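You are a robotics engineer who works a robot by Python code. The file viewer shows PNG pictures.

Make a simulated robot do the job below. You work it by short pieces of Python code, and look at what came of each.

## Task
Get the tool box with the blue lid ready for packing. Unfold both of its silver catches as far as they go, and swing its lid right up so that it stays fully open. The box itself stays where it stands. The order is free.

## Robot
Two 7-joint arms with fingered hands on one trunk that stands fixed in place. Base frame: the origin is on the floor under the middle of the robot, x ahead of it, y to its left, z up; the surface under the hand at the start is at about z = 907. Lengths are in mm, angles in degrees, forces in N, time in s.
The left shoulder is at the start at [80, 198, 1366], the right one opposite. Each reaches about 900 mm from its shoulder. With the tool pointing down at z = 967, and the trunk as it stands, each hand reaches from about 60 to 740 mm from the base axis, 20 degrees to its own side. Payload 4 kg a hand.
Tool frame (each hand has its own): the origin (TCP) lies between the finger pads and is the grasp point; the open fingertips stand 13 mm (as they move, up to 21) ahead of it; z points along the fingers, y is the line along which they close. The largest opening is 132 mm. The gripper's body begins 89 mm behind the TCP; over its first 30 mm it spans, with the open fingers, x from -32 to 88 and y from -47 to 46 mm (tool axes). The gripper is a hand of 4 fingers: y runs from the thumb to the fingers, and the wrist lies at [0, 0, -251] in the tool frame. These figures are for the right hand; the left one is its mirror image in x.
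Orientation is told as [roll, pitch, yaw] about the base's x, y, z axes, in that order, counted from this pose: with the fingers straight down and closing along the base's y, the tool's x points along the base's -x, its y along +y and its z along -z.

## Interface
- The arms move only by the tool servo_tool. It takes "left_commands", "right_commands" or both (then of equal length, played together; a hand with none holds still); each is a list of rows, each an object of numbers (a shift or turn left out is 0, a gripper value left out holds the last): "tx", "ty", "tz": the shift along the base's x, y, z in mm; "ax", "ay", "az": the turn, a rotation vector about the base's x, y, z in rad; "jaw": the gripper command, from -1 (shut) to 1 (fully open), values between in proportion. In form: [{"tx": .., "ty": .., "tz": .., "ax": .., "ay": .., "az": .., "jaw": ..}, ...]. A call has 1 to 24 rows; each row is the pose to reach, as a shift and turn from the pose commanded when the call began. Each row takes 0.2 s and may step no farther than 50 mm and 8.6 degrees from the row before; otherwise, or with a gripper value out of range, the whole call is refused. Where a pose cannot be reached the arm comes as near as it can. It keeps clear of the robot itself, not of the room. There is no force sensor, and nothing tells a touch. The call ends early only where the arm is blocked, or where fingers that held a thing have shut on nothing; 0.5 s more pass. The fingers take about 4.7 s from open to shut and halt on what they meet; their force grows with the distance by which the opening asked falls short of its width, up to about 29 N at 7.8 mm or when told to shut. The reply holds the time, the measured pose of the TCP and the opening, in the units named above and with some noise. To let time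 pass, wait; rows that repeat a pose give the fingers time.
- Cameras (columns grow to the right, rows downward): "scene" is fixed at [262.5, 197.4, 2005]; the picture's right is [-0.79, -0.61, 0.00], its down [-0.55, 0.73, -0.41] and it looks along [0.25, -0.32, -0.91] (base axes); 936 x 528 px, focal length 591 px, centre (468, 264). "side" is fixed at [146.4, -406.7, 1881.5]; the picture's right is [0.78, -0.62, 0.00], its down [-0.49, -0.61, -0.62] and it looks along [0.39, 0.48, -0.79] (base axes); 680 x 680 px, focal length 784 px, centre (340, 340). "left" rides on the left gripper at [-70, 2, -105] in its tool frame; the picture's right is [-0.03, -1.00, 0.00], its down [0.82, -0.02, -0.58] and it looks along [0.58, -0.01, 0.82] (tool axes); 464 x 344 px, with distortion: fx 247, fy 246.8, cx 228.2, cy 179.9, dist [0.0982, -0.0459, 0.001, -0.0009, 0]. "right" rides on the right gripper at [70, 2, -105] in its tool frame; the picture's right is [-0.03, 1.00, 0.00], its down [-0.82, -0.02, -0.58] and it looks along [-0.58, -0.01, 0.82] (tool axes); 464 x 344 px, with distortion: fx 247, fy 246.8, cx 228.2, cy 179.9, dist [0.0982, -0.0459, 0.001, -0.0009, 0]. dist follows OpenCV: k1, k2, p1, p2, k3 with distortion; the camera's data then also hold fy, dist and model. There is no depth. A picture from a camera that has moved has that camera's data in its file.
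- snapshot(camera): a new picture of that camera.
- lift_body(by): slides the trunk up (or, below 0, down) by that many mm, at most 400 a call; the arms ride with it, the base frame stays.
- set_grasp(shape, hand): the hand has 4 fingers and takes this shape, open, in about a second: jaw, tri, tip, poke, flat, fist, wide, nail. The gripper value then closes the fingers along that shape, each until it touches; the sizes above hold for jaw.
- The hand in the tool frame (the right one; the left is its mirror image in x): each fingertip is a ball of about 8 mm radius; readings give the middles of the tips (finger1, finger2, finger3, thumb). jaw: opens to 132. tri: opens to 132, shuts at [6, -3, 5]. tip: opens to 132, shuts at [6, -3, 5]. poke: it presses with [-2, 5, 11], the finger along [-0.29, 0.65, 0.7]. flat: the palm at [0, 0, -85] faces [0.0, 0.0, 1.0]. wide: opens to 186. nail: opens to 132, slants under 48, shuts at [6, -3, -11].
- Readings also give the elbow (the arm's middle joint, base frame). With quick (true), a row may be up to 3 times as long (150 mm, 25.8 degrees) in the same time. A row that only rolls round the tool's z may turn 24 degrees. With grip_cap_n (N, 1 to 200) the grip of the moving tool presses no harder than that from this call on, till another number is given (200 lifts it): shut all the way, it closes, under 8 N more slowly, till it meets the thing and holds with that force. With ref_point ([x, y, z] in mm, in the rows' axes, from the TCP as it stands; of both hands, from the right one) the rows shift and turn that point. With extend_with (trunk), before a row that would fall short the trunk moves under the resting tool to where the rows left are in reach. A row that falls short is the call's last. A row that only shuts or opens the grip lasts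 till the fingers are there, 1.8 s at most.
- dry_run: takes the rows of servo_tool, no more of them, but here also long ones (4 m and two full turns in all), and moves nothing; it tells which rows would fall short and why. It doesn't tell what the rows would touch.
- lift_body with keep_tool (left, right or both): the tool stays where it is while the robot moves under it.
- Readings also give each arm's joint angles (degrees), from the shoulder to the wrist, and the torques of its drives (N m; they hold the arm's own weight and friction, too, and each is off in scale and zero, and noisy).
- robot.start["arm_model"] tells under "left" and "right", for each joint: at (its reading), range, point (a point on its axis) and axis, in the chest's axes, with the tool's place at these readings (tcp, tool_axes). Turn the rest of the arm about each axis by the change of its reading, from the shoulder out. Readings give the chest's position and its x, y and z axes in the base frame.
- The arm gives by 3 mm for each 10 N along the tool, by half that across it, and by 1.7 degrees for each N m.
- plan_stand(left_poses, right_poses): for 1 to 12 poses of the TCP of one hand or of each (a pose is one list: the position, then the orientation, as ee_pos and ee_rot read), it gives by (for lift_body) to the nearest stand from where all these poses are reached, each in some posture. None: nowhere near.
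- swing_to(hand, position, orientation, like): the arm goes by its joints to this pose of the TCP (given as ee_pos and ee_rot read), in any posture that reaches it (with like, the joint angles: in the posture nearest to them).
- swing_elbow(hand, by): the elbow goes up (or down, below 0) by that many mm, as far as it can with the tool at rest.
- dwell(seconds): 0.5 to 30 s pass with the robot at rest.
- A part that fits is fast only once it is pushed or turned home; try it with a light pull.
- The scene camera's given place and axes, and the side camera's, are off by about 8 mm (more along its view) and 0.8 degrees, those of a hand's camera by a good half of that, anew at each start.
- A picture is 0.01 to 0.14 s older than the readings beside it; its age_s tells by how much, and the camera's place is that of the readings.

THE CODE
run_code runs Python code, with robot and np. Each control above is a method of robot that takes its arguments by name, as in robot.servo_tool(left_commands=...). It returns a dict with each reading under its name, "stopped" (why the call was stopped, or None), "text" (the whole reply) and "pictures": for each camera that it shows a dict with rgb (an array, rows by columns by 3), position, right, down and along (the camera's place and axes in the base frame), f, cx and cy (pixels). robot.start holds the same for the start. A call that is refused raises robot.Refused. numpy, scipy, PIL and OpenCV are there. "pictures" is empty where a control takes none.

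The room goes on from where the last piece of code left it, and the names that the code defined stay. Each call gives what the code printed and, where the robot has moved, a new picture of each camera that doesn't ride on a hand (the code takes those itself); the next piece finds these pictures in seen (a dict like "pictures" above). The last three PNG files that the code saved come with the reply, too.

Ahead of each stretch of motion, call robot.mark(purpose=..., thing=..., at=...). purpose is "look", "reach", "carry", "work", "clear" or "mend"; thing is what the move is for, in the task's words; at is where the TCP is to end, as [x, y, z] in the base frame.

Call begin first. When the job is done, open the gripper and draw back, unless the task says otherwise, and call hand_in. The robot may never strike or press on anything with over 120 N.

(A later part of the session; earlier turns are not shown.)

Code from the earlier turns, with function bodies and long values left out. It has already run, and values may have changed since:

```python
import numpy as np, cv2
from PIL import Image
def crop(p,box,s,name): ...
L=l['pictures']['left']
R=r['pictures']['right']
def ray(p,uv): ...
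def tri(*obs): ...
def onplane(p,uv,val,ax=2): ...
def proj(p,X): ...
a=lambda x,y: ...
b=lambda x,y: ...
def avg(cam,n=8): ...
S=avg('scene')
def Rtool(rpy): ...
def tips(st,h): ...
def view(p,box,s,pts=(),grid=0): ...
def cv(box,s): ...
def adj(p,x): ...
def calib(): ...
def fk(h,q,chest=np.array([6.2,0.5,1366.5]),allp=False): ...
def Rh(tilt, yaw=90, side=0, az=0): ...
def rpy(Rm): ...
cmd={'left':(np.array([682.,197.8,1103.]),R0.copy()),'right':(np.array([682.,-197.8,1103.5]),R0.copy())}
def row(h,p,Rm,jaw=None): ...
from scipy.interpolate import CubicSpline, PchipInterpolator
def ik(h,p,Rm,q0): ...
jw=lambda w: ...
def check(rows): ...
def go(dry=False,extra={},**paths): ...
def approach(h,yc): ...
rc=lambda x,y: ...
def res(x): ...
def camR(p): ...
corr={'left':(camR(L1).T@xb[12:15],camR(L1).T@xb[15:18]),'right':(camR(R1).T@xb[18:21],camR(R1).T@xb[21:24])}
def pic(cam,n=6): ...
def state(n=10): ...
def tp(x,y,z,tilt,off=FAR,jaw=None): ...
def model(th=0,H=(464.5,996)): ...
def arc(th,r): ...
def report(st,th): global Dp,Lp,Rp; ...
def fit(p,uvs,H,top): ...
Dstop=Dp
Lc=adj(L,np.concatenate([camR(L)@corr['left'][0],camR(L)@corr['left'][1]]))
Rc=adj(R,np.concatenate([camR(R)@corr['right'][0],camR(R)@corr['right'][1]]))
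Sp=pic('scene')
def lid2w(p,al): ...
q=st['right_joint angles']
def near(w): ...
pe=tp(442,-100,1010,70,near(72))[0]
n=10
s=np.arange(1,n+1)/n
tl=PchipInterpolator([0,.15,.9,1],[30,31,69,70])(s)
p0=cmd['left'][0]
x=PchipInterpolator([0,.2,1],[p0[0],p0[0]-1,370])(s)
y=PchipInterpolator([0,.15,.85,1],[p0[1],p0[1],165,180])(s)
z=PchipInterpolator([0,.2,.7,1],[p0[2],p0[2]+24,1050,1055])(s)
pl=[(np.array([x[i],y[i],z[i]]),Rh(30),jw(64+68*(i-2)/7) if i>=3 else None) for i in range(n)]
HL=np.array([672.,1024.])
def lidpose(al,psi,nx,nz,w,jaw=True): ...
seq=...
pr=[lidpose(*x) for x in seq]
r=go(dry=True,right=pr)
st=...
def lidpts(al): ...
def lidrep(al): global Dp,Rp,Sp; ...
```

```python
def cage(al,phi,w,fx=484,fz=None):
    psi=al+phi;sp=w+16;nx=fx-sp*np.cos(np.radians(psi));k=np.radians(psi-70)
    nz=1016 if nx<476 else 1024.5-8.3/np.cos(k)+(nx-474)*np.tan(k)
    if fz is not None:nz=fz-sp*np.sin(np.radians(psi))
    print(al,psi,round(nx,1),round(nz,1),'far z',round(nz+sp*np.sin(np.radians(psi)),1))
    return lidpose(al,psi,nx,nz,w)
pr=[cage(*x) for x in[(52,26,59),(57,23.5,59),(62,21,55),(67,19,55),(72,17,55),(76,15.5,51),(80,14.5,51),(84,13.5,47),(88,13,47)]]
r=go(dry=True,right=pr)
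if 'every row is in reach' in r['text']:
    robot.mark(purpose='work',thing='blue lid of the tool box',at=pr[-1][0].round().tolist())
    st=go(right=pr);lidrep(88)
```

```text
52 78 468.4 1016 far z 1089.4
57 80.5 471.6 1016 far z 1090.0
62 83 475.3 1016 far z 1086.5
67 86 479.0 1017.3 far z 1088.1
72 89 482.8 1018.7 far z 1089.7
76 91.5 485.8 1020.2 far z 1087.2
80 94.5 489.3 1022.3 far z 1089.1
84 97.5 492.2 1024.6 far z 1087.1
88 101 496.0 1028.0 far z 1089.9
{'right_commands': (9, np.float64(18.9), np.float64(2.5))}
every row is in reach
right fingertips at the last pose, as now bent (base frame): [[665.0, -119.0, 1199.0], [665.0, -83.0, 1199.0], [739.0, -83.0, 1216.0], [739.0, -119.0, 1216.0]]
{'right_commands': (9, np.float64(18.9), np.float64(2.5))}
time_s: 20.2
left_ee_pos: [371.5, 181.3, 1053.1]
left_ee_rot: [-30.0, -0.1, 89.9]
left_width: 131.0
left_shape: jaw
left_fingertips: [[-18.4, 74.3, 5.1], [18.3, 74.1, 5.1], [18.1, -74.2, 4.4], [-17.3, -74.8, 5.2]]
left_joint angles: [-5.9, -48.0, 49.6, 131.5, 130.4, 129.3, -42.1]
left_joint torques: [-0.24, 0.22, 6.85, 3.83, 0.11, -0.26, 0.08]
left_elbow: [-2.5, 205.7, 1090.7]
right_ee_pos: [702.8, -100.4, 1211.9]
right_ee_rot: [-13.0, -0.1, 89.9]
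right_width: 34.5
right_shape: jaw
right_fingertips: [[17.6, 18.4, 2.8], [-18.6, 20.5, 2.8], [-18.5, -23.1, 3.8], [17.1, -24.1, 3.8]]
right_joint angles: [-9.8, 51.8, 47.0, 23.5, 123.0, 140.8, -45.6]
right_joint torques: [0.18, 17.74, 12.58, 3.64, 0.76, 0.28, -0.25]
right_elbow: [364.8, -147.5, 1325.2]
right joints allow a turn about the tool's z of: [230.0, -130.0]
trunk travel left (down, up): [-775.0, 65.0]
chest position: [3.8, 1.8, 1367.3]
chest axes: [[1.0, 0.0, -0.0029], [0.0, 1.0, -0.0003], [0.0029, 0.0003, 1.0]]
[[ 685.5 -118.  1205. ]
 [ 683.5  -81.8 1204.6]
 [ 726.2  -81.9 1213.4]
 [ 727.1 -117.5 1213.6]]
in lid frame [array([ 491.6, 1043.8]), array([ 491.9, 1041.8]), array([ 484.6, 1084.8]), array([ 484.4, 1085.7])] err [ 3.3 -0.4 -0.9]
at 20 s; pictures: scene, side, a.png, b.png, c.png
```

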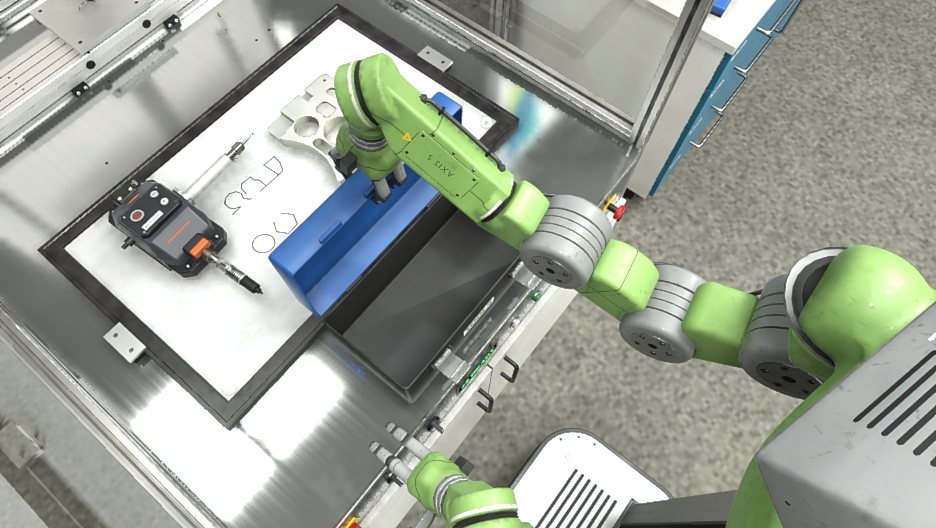

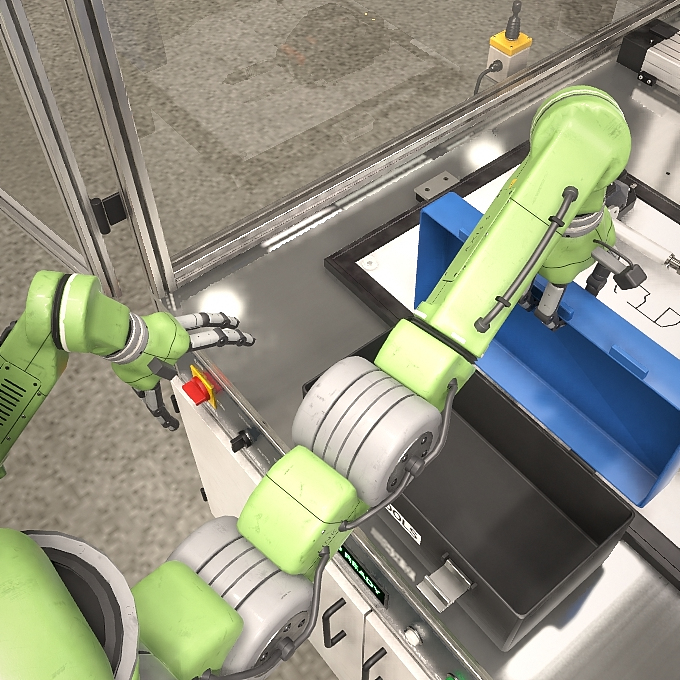

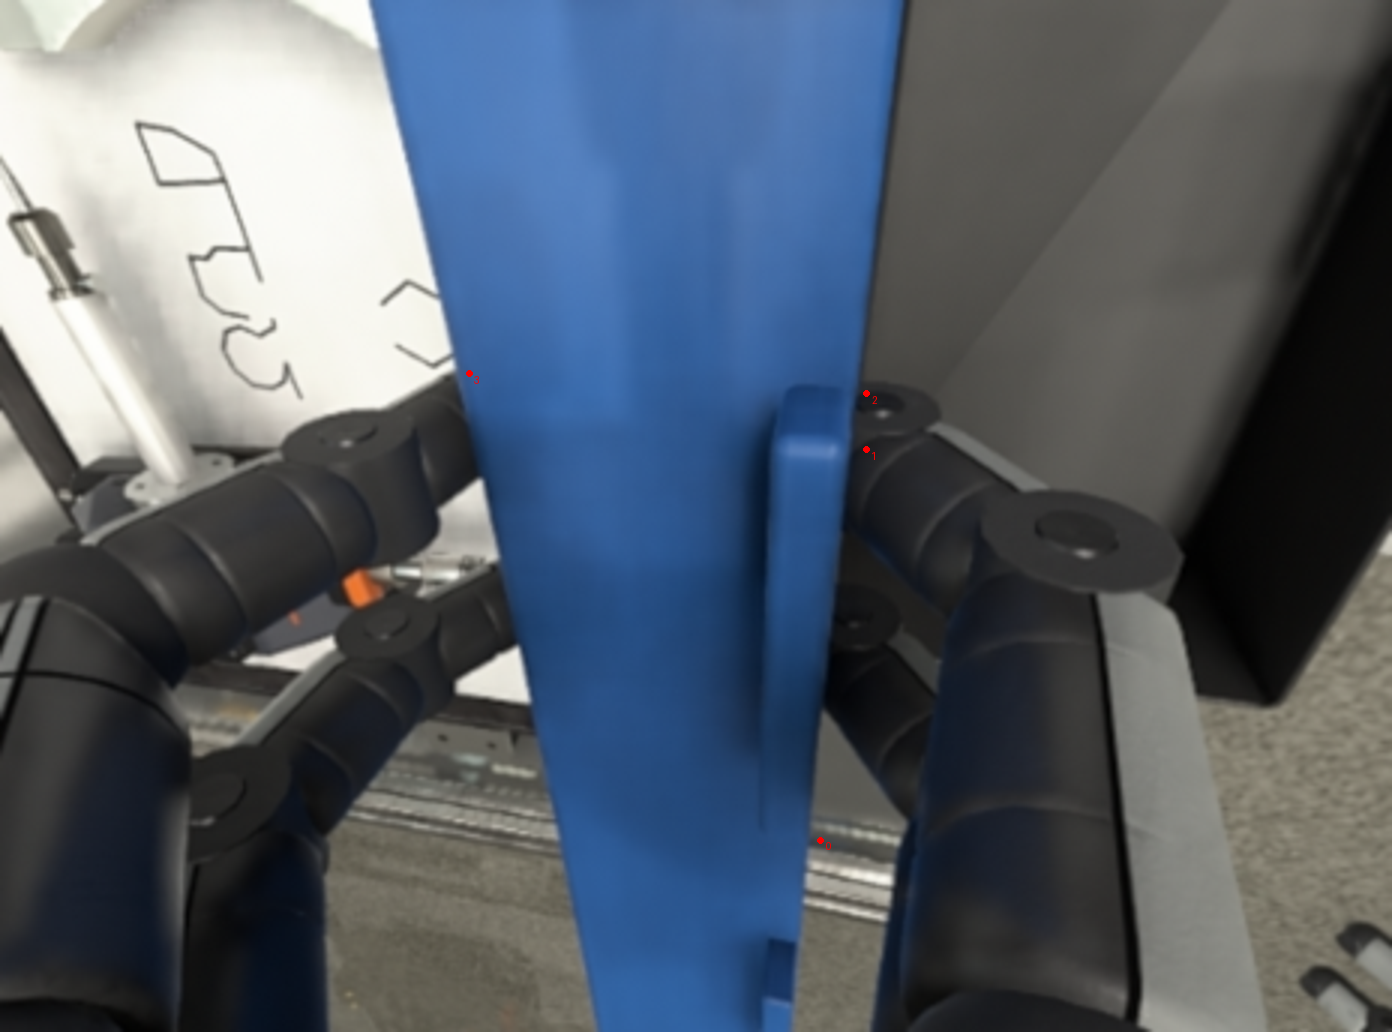

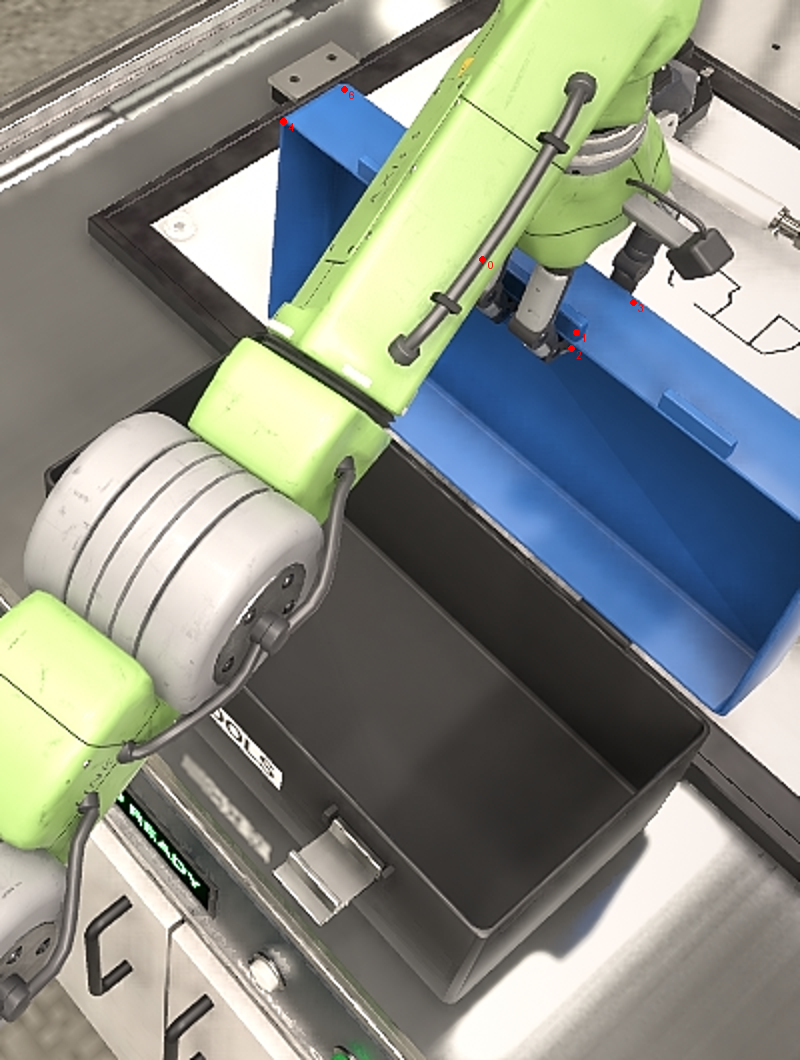

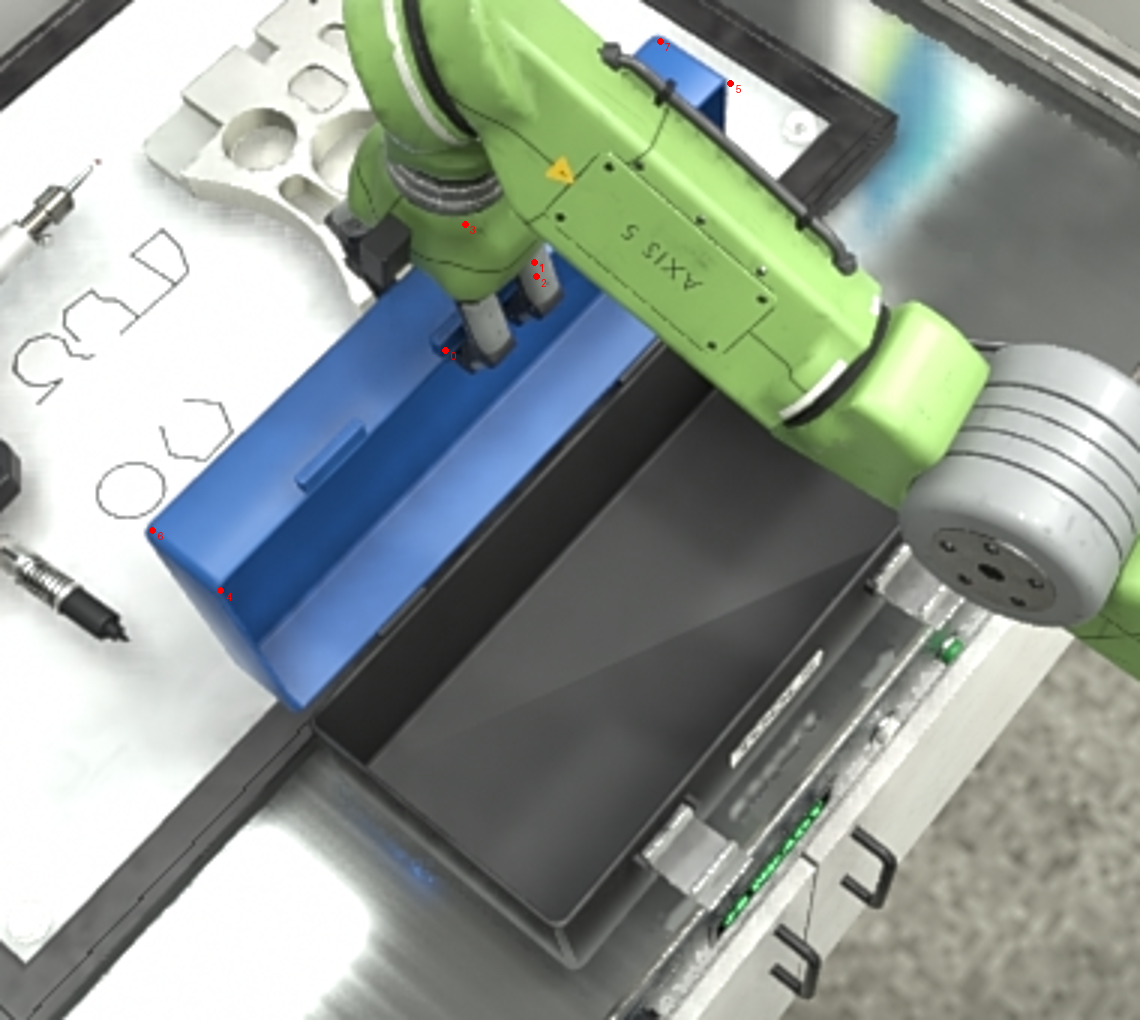

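```python
def farpose(al,phi,w,fx=484,fz=1086):
    q=lid2w((fx,fz),al);return tp(q[0]-3,-100,q[1]+0.8,phi,near(w)*[1,-1,1],jw(w))
p0=cmd['right'][0];pe=farpose(102,12,82)[0];print(p0,pe)
n=10
pr=[]
for i in range(1,n+1):
    s=i/n;w=min(82,51+(82-51)*(i-1)/8)
    pr.append((np.array([p0[0]+(pe[0]-p0[0])*s,-100,p0[2]+(pe[2]-p0[2])*(0.6*s+0.4*s*s)]),Rh(13-s),jw(w)))
r=go(dry=True,right=pr)
if 'every row is in reach' in r['text']:
    robot.mark(purpose='work',thing='blue lid of the tool box',at=pr[-1][0].round().tolist())
    st=go(right=pr);lidrep(102)
```

```text
[ 699.47233035 -100.         1212.77092988] [ 719.76375823 -100.         1190.50428926]
{'right_commands': (10, np.float64(3.6), np.float64(0.1))}
every row is in reach
right fingertips at the last pose, as now bent (base frame): [[703.0, -119.0, 1184.0], [702.0, -83.0, 1183.0], [744.0, -83.0, 1191.0], [745.0, -119.0, 1191.0]]
{'right_commands': (10, np.float64(3.6), np.float64(0.1))}
time_s: 22.7
left_ee_pos: [371.0, 181.5, 1053.3]
left_ee_rot: [-30.0, -0.1, 89.9]
left_width: 131.0
left_shape: jaw
left_fingertips: [[-18.4, 74.3, 5.1], [18.3, 74.1, 5.1], [18.1, -74.2, 4.4], [-17.3, -74.8, 5.2]]
left_joint angles: [-5.9, -48.0, 49.6, 131.5, 130.4, 129.4, -42.2]
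left_joint torques: [0.81, 1.14, 6.69, 4.21, -0.11, -0.36, 0.02]
left_elbow: [-2.5, 205.7, 1090.7]
right_ee_pos: [722.3, -100.0, 1191.7]
right_ee_rot: [-12.4, 0.0, 89.8]
right_width: 85.2
right_shape: jaw
right_fingertips: [[17.7, 47.5, 5.0], [-17.6, 47.3, 3.8], [-17.0, -51.4, 6.0], [17.3, -53.8, 5.3]]
right_joint angles: [-9.3, 57.5, 36.3, 24.5, 128.0, 134.3, -41.2]
right_joint torques: [1.48, 17.76, 12.42, 4.18, 0.35, 0.23, -0.33]
right_elbow: [384.5, -146.9, 1325.3]
right joints allow a turn about the tool's z of: [220.0, -140.0]
trunk travel left (down, up): [-775.0, 65.0]
chest position: [3.4, 1.9, 1367.3]
chest axes: [[1.0, 0.0001, -0.0026], [-0.0001, 1.0, -0.0005], [0.0026, 0.0005, 1.0]]
[[ 676.9 -117.5 1176.6]
 [ 677.   -82.2 1177.8]
 [ 773.8  -83.2 1196.9]
 [ 775.9 -117.5 1198.1]]
in lid frame [array([521.7, 997.1]), array([520.5, 996.9]), array([ 481.7, 1087.7]), array([ 480.1, 1089.5])] err [2.5 0.  1.2]
at 24 s; pictures: scene, side, a.png, b.png, c.png
```

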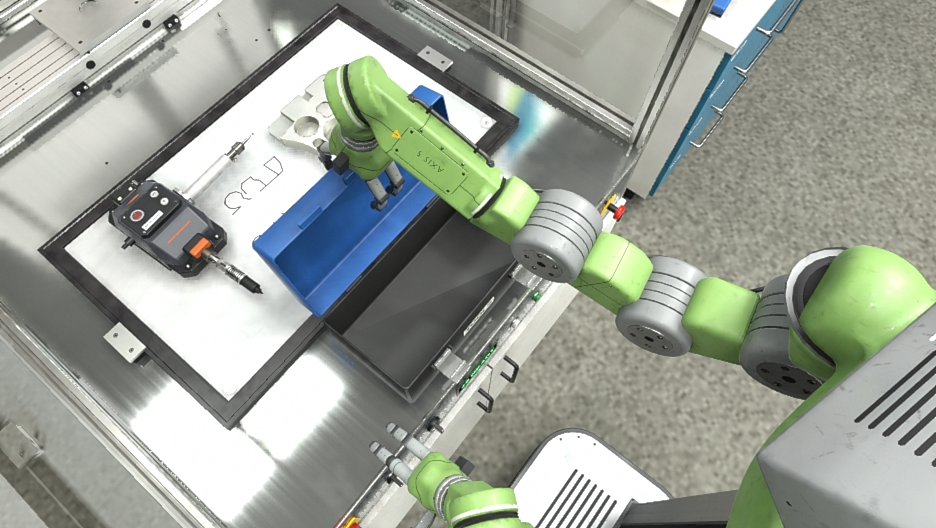

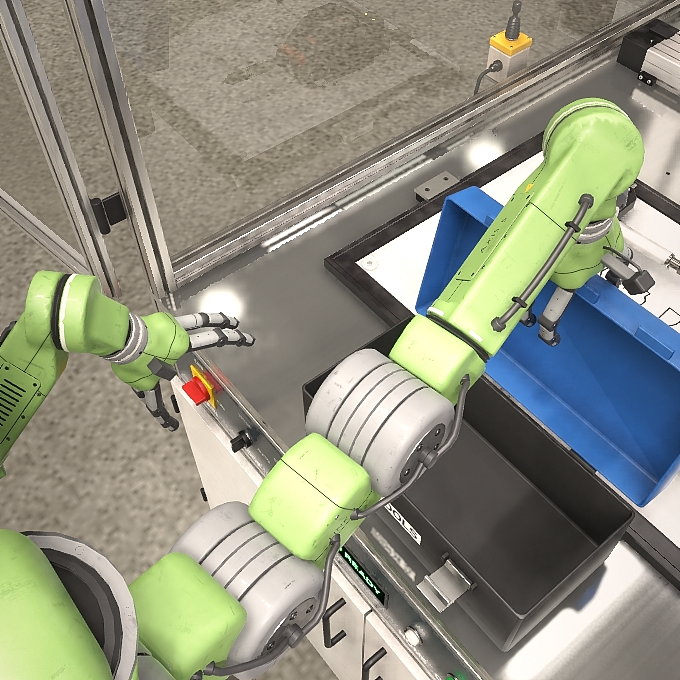

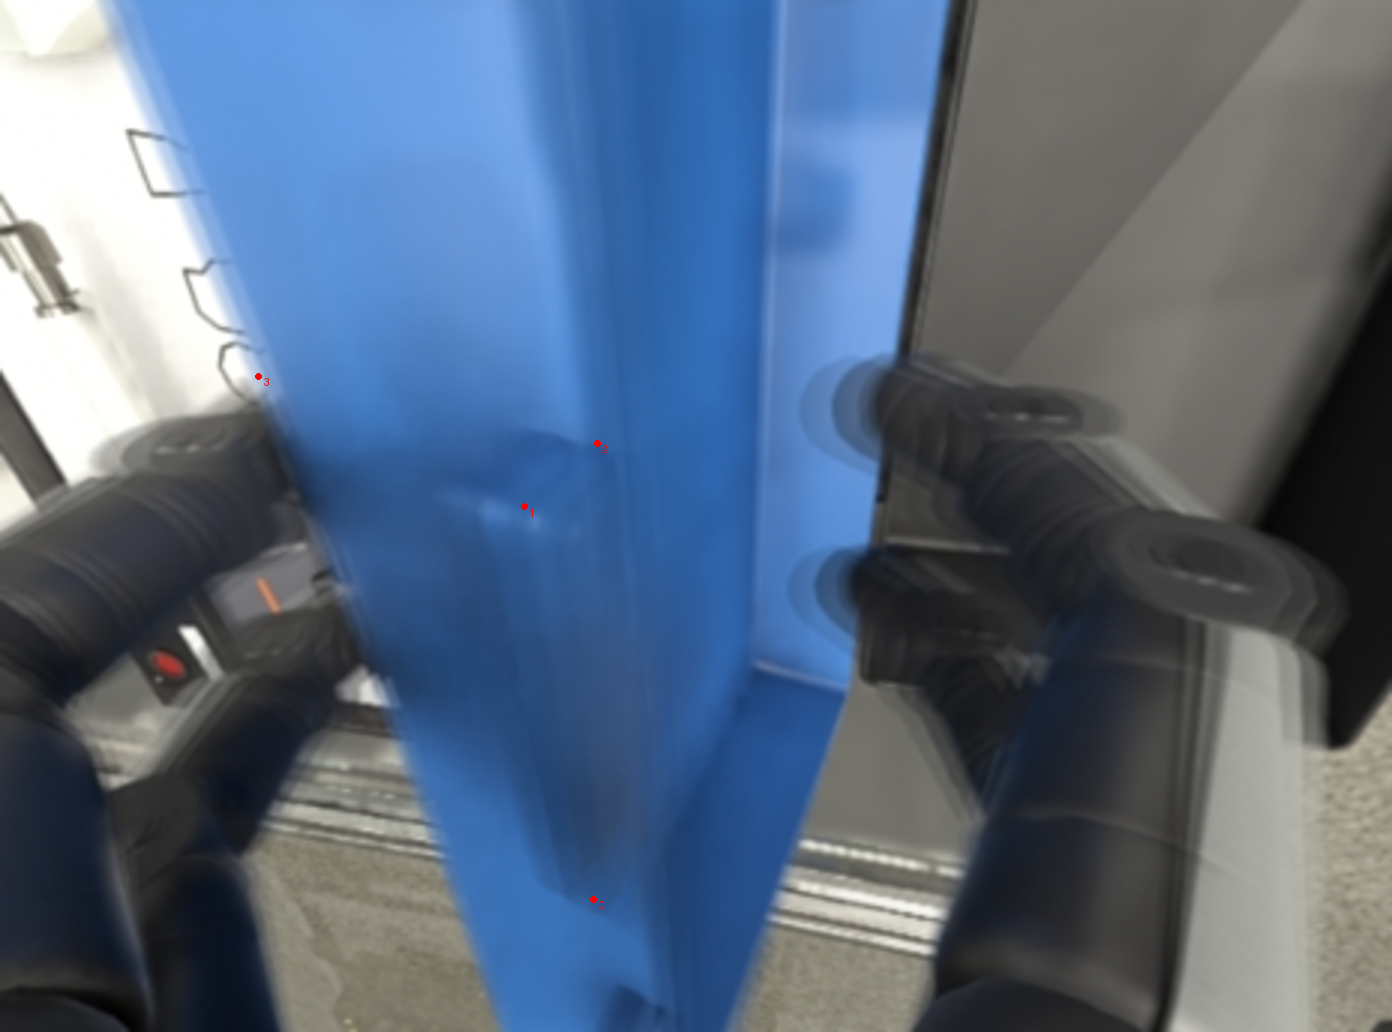

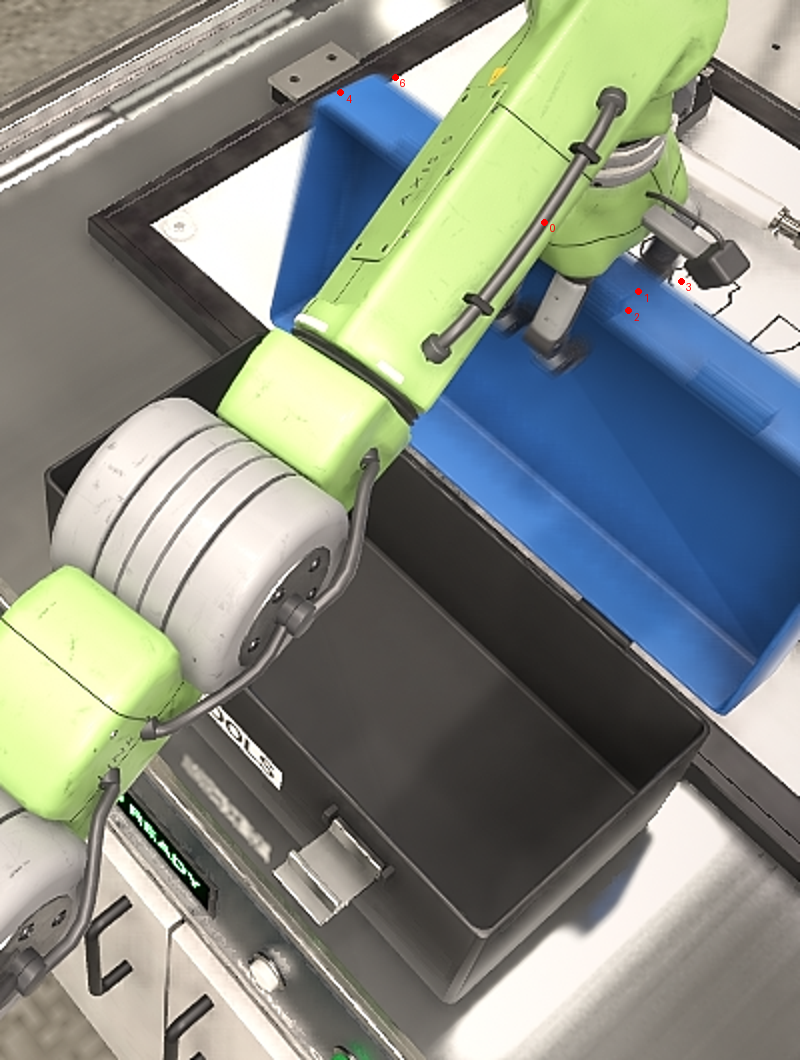

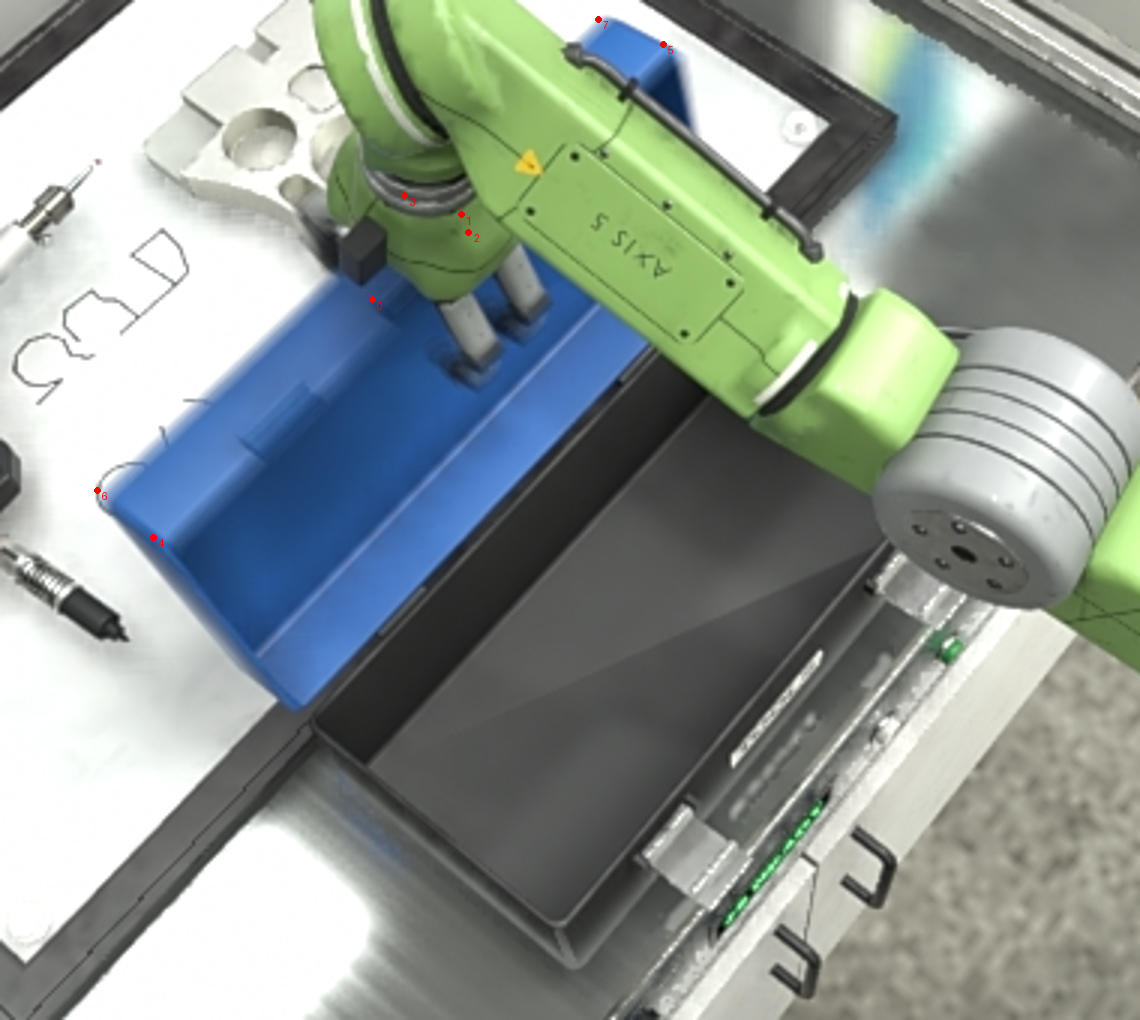

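```python
p0=cmd['right'][0];pe=np.array([733.,-100,1179])
n=10
pr=[(p0+(pe-p0)*i/n,Rh(12),jw(min(132,82+50*i/8))) for i in range(1,n+1)]
robot.mark(purpose='work',thing='blue lid of the tool box',at=pe.tolist())
st=go(right=pr)
sn=[robot.snapshot(camera='right')['pictures']['right'] for i in range(4)]
print([float(np.abs(sn[i]['rgb'].astype(float)-sn[0]['rgb']).mean().round(2)) for i in range(4)])
lidrep(105)
```

```text
{'right_commands': (10, np.float64(1.8), 0)}
time_s: 26.6
left_ee_pos: [371.9, 181.0, 1054.2]
left_ee_rot: [-30.0, -0.1, 89.9]
left_width: 131.0
left_shape: jaw
left_fingertips: [[-18.4, 74.3, 5.1], [18.3, 74.1, 5.1], [18.1, -74.2, 4.4], [-17.3, -74.8, 5.2]]
left_joint angles: [-5.9, -48.0, 49.6, 131.4, 130.3, 129.4, -42.2]
left_joint torques: [0.72, 1.18, 7.68, 4.22, -0.14, -0.24, -0.09]
left_elbow: [-3.0, 205.9, 1092.0]
right_ee_pos: [734.1, -101.0, 1179.0]
right_ee_rot: [-12.0, 0.1, 89.9]
right_width: 132.2
right_shape: jaw
right_fingertips: [[18.4, 73.8, 5.2], [-17.8, 74.0, 4.5], [-18.2, -73.8, 5.6], [18.2, -73.9, 4.9]]
right_joint angles: [-9.1, 61.9, 29.2, 24.2, 131.2, 129.7, -38.2]
right_joint torques: [1.68, 20.5, 14.36, 5.12, 0.22, -0.15, -0.36]
right_elbow: [391.3, -147.7, 1327.8]
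right joints allow a turn about the tool's z of: [220.0, -140.0]
trunk travel left (down, up): [-775.0, 65.0]
chest position: [3.3, 0.9, 1369.0]
chest axes: [[1.0, 0.0, -0.0023], [0.0, 1.0, -0.0003], [0.0023, 0.0003, 1.0]]
[0.0, 1.32, 1.63, 2.82]
[[ 663.  -119.3 1158.6]
 [ 662.7  -83.1 1159.2]
 [ 807.5  -82.9 1188.8]
 [ 807.4 -119.3 1189.6]]
in lid frame [array([544.3, 980.4]), array([543.8, 980. ]), array([ 477.7, 1112.2]), array([ 477. , 1111.9])] err [ 1.1 -1.   0. ]
at 27 s; pictures: scene, side, a.png, b.png, c.png
```

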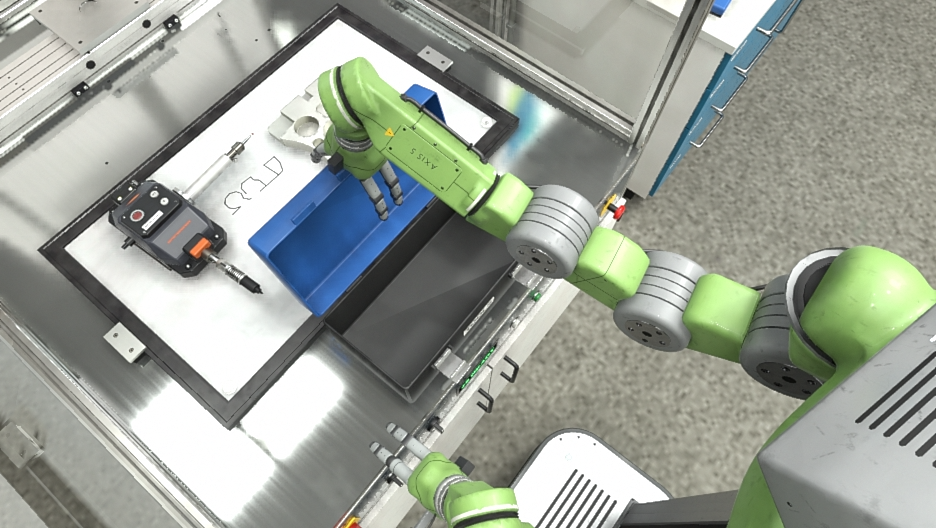

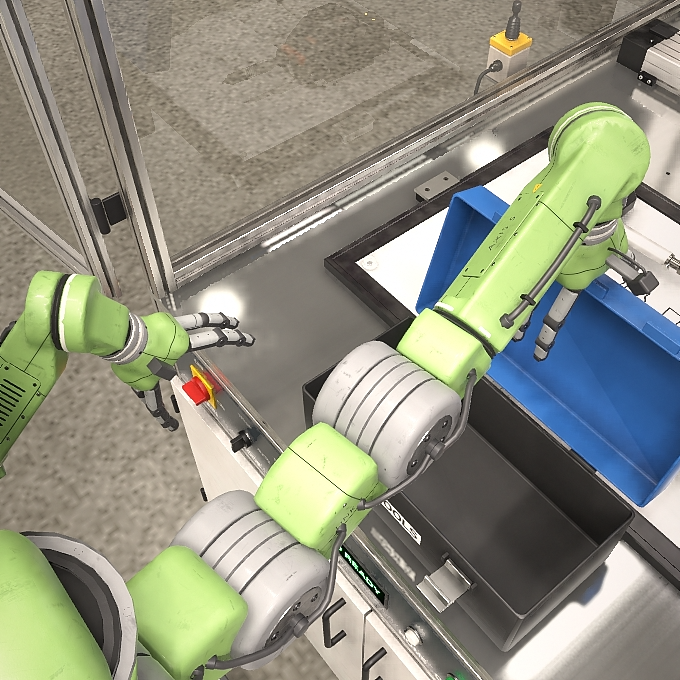

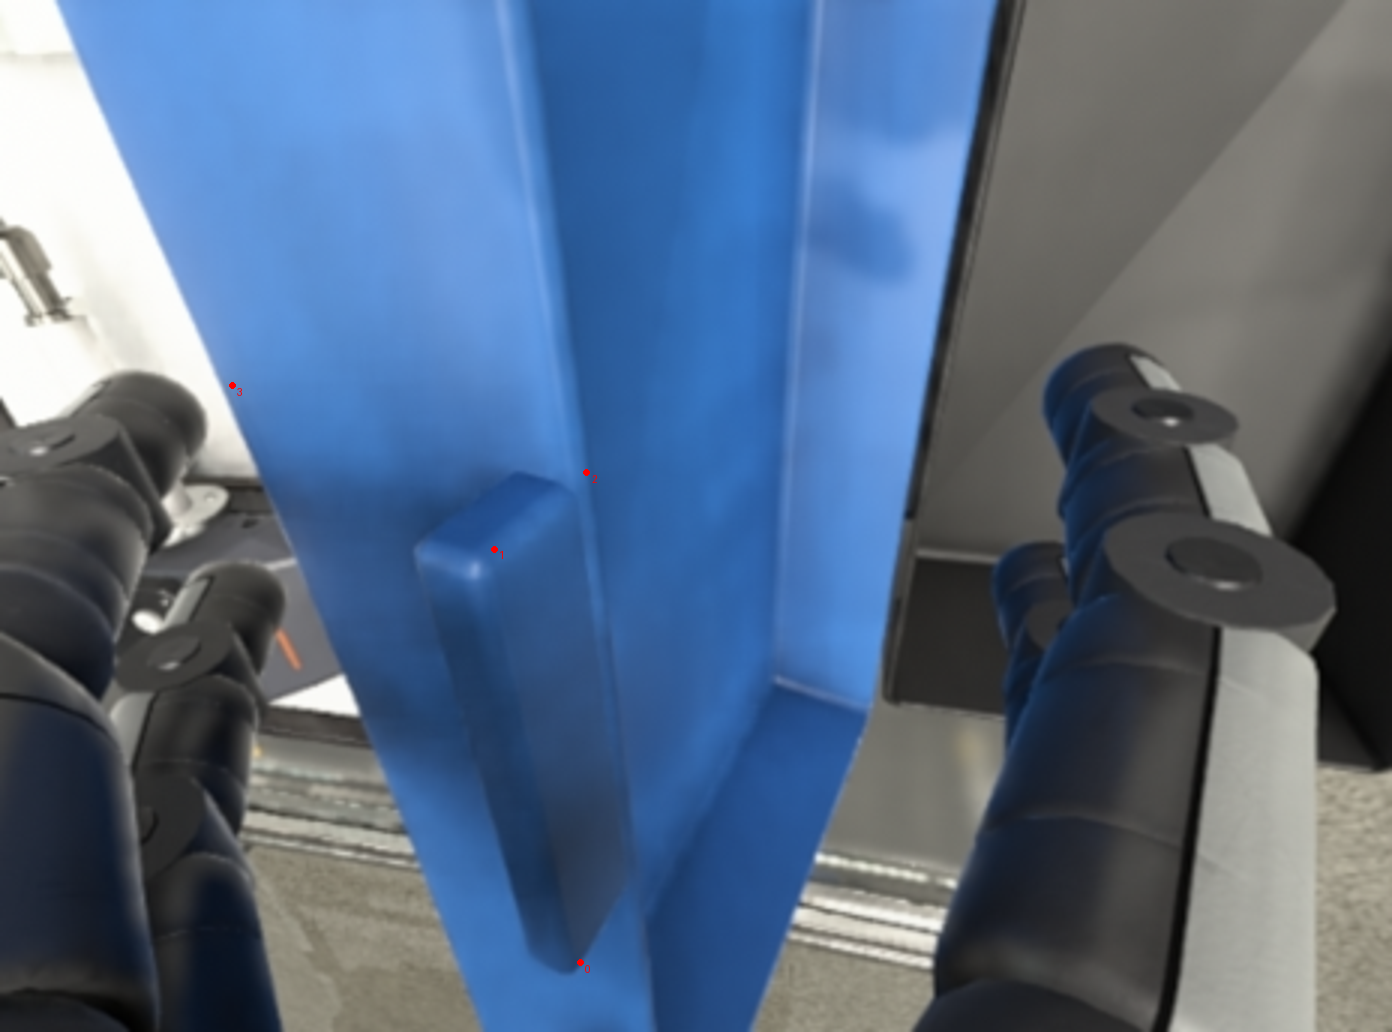

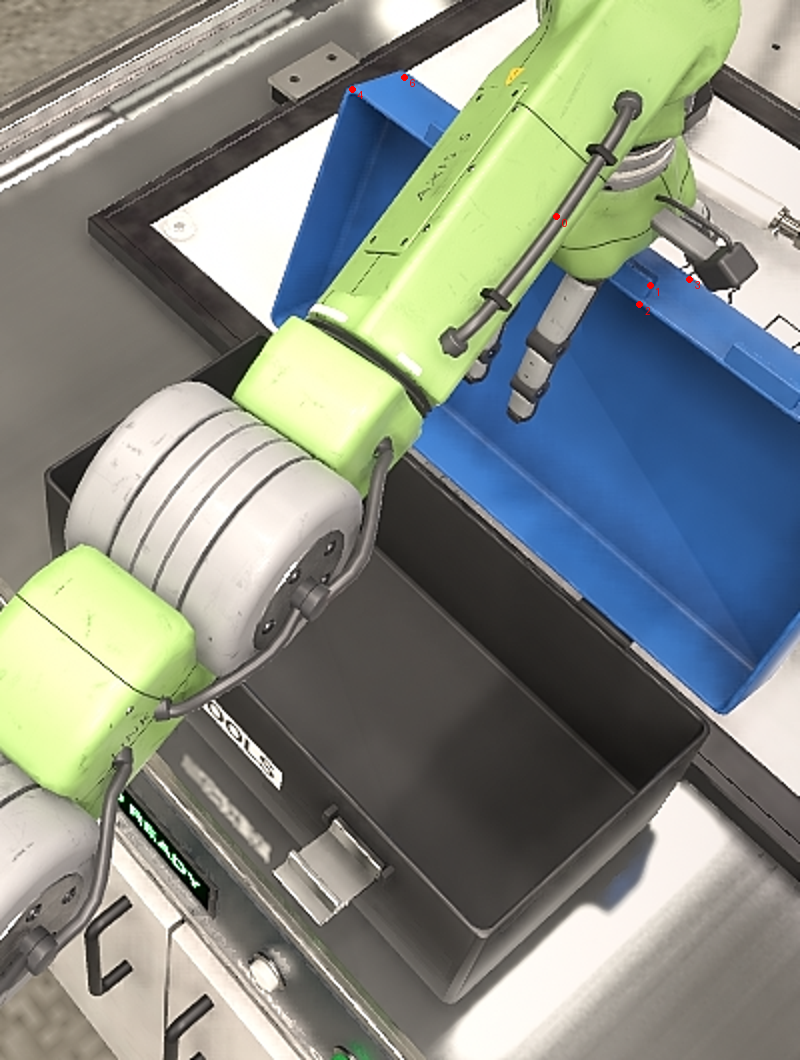

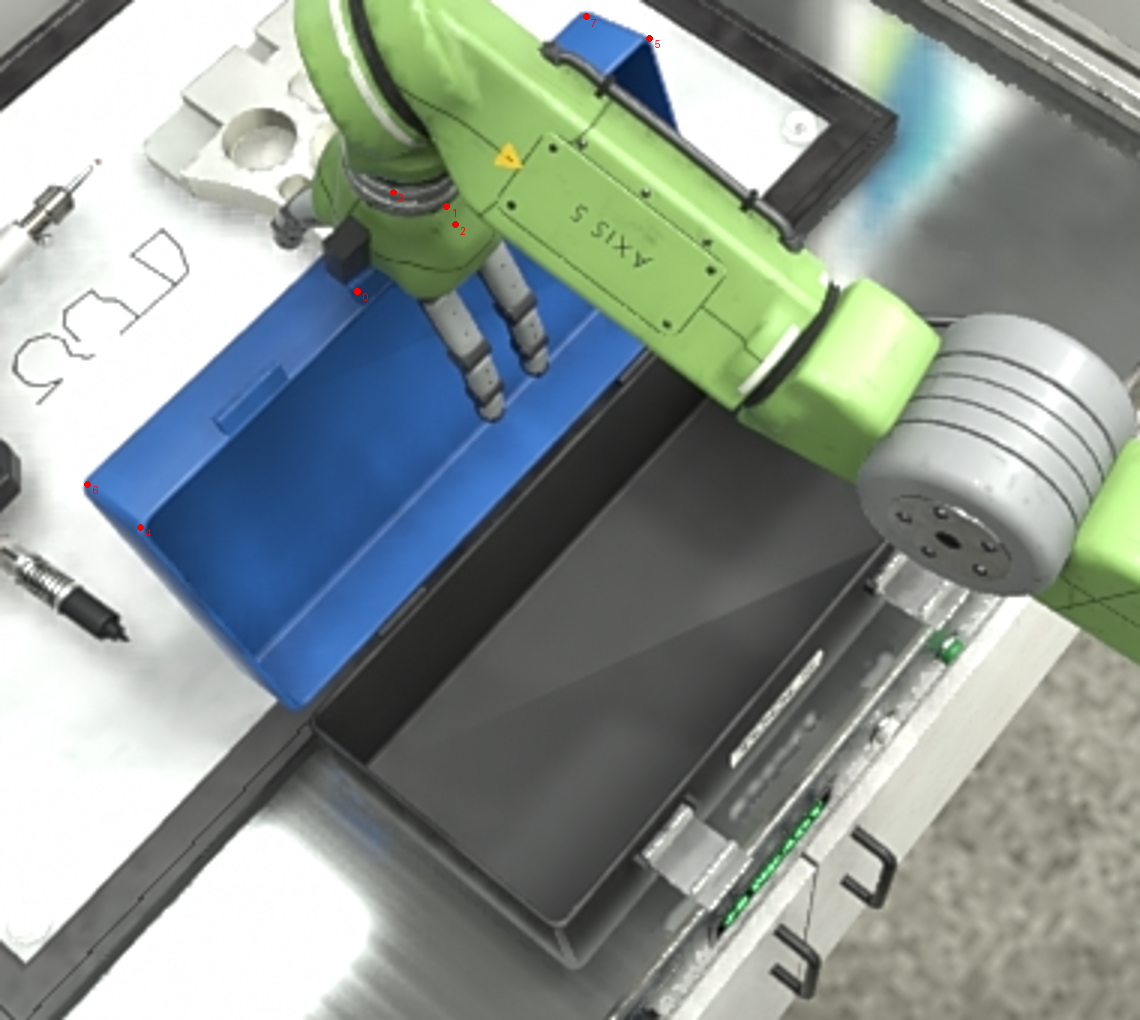

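```python
p0=cmd['right'][0];n=10;s=np.arange(1,n+1)/n
x=PchipInterpolator([0,.3,.6,1],[p0[0],718,625,500])(s)
z=PchipInterpolator([0,.3,.55,1],[p0[2],1238,1248,1215])(s)
y=PchipInterpolator([0,.3,1],[-100,-102,-195])(s)
tl=PchipInterpolator([0,.3,.7,1],[12,24,36,40])(s)
pr=[(np.array([x[i],y[i],z[i]]),Rh(tl[i]),1) for i in range(n)]
for p,Rm,j in pr:
    f=p+Rm@[0,-74,5];print(p.round(),f.round(),lid2w(f[[0,2]],-105).round())
r=go(dry=True,right=pr)
if 'every row is in reach' in r['text']:
    robot.mark(purpose='clear',thing='blue lid of the tool box',at=pr[-1][0].round().tolist())
    st=go(right=pr)
Df=pic('side');Sf=pic('scene');Lf=pic('left')
im=Image.new('RGB',(1400,1400))
for i,d in enumerate((Dstop,Df)):
    im.paste(view(d,(290,420,360,490),10,model(77)),(700*i,0));im.paste(view(d,(410,550,480,620),10,model(77)),(700*i,700))
im.save('a.png')
view(Sf,(220,80,600,420),3,lidpts(105)+model(77)).save('b.png')
Image.fromarray(((Sf['rgb'].astype(int)+S['rgb'])//2).astype(np.uint8)).crop((20,0,660,470)).resize((1280,940),Image.BICUBIC).save('c.png')
```

```text
[ 731. -100. 1205.] [ 803. -100. 1221.] [ 447. 1100.]
[ 726. -101. 1226.] [ 797. -101. 1247.] [ 424. 1087.]
[ 718. -102. 1238.] [ 788. -102. 1264.] [ 411. 1074.]
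[ 697. -105. 1244.] [ 765. -105. 1274.] [ 407. 1049.]
[ 661. -113. 1247.] [ 727. -113. 1281.] [ 409. 1011.]
[ 625. -123. 1248.] [ 689. -123. 1285.] [416. 973.]
[ 594. -138. 1244.] [ 657. -138. 1284.] [425. 942.]
[ 563. -154. 1238.] [ 624. -154. 1279.] [438. 912.]
[ 531. -174. 1228.] [ 592. -174. 1271.] [454. 883.]
[ 500. -195. 1215.] [ 560. -195. 1259.] [474. 855.]
{'right_commands': (10, np.float64(40.1), np.float64(4.3))}
every row is in reach
right fingertips at the last pose, as now bent (base frame): [[448.0, -214.0, 1163.0], [448.0, -178.0, 1164.0], [562.0, -178.0, 1258.0], [561.0, -214.0, 1259.0]]
{'right_commands': (10, np.float64(40.1), np.float64(4.3))}
time_s: 29.0
left_ee_pos: [370.3, 180.8, 1054.7]
left_ee_rot: [-30.1, 0.0, 90.1]
left_width: 131.0
left_shape: jaw
left_fingertips: [[-18.4, 74.3, 5.1], [18.3, 74.1, 5.1], [18.1, -74.2, 4.4], [-17.3, -74.8, 5.2]]
left_joint angles: [-5.8, -47.8, 49.7, 131.1, 130.3, 129.5, -42.3]
left_joint torques: [-0.28, 0.74, 6.96, 4.58, -0.17, -0.33, 0.01]
left_elbow: [-3.3, 204.6, 1089.1]
right_ee_pos: [497.6, -196.3, 1216.8]
right_ee_rot: [-40.4, -0.4, 89.9]
right_width: 132.2
right_shape: jaw
right_fingertips: [[18.4, 73.8, 5.2], [-17.8, 74.0, 4.5], [-18.2, -73.8, 5.6], [18.2, -73.9, 4.9]]
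right_joint angles: [-0.1, -28.2, 84.0, 96.1, 122.0, 145.3, -57.7]
right_joint torques: [1.56, 5.32, 11.29, 2.72, 0.28, -0.38, -0.35]
right_elbow: [162.8, -198.6, 1152.9]
right joints allow a turn about the tool's z of: [240.0, -120.0]
trunk travel left (down, up): [-775.0, 65.0]
chest position: [-0.6, -0.5, 1369.3]
chest axes: [[1.0, 0.0001, 0.0002], [-0.0001, 1.0, 0.0004], [-0.0002, -0.0004, 1.0]]
at 29 s; pictures: scene, side, a.png, b.png, c.png
```

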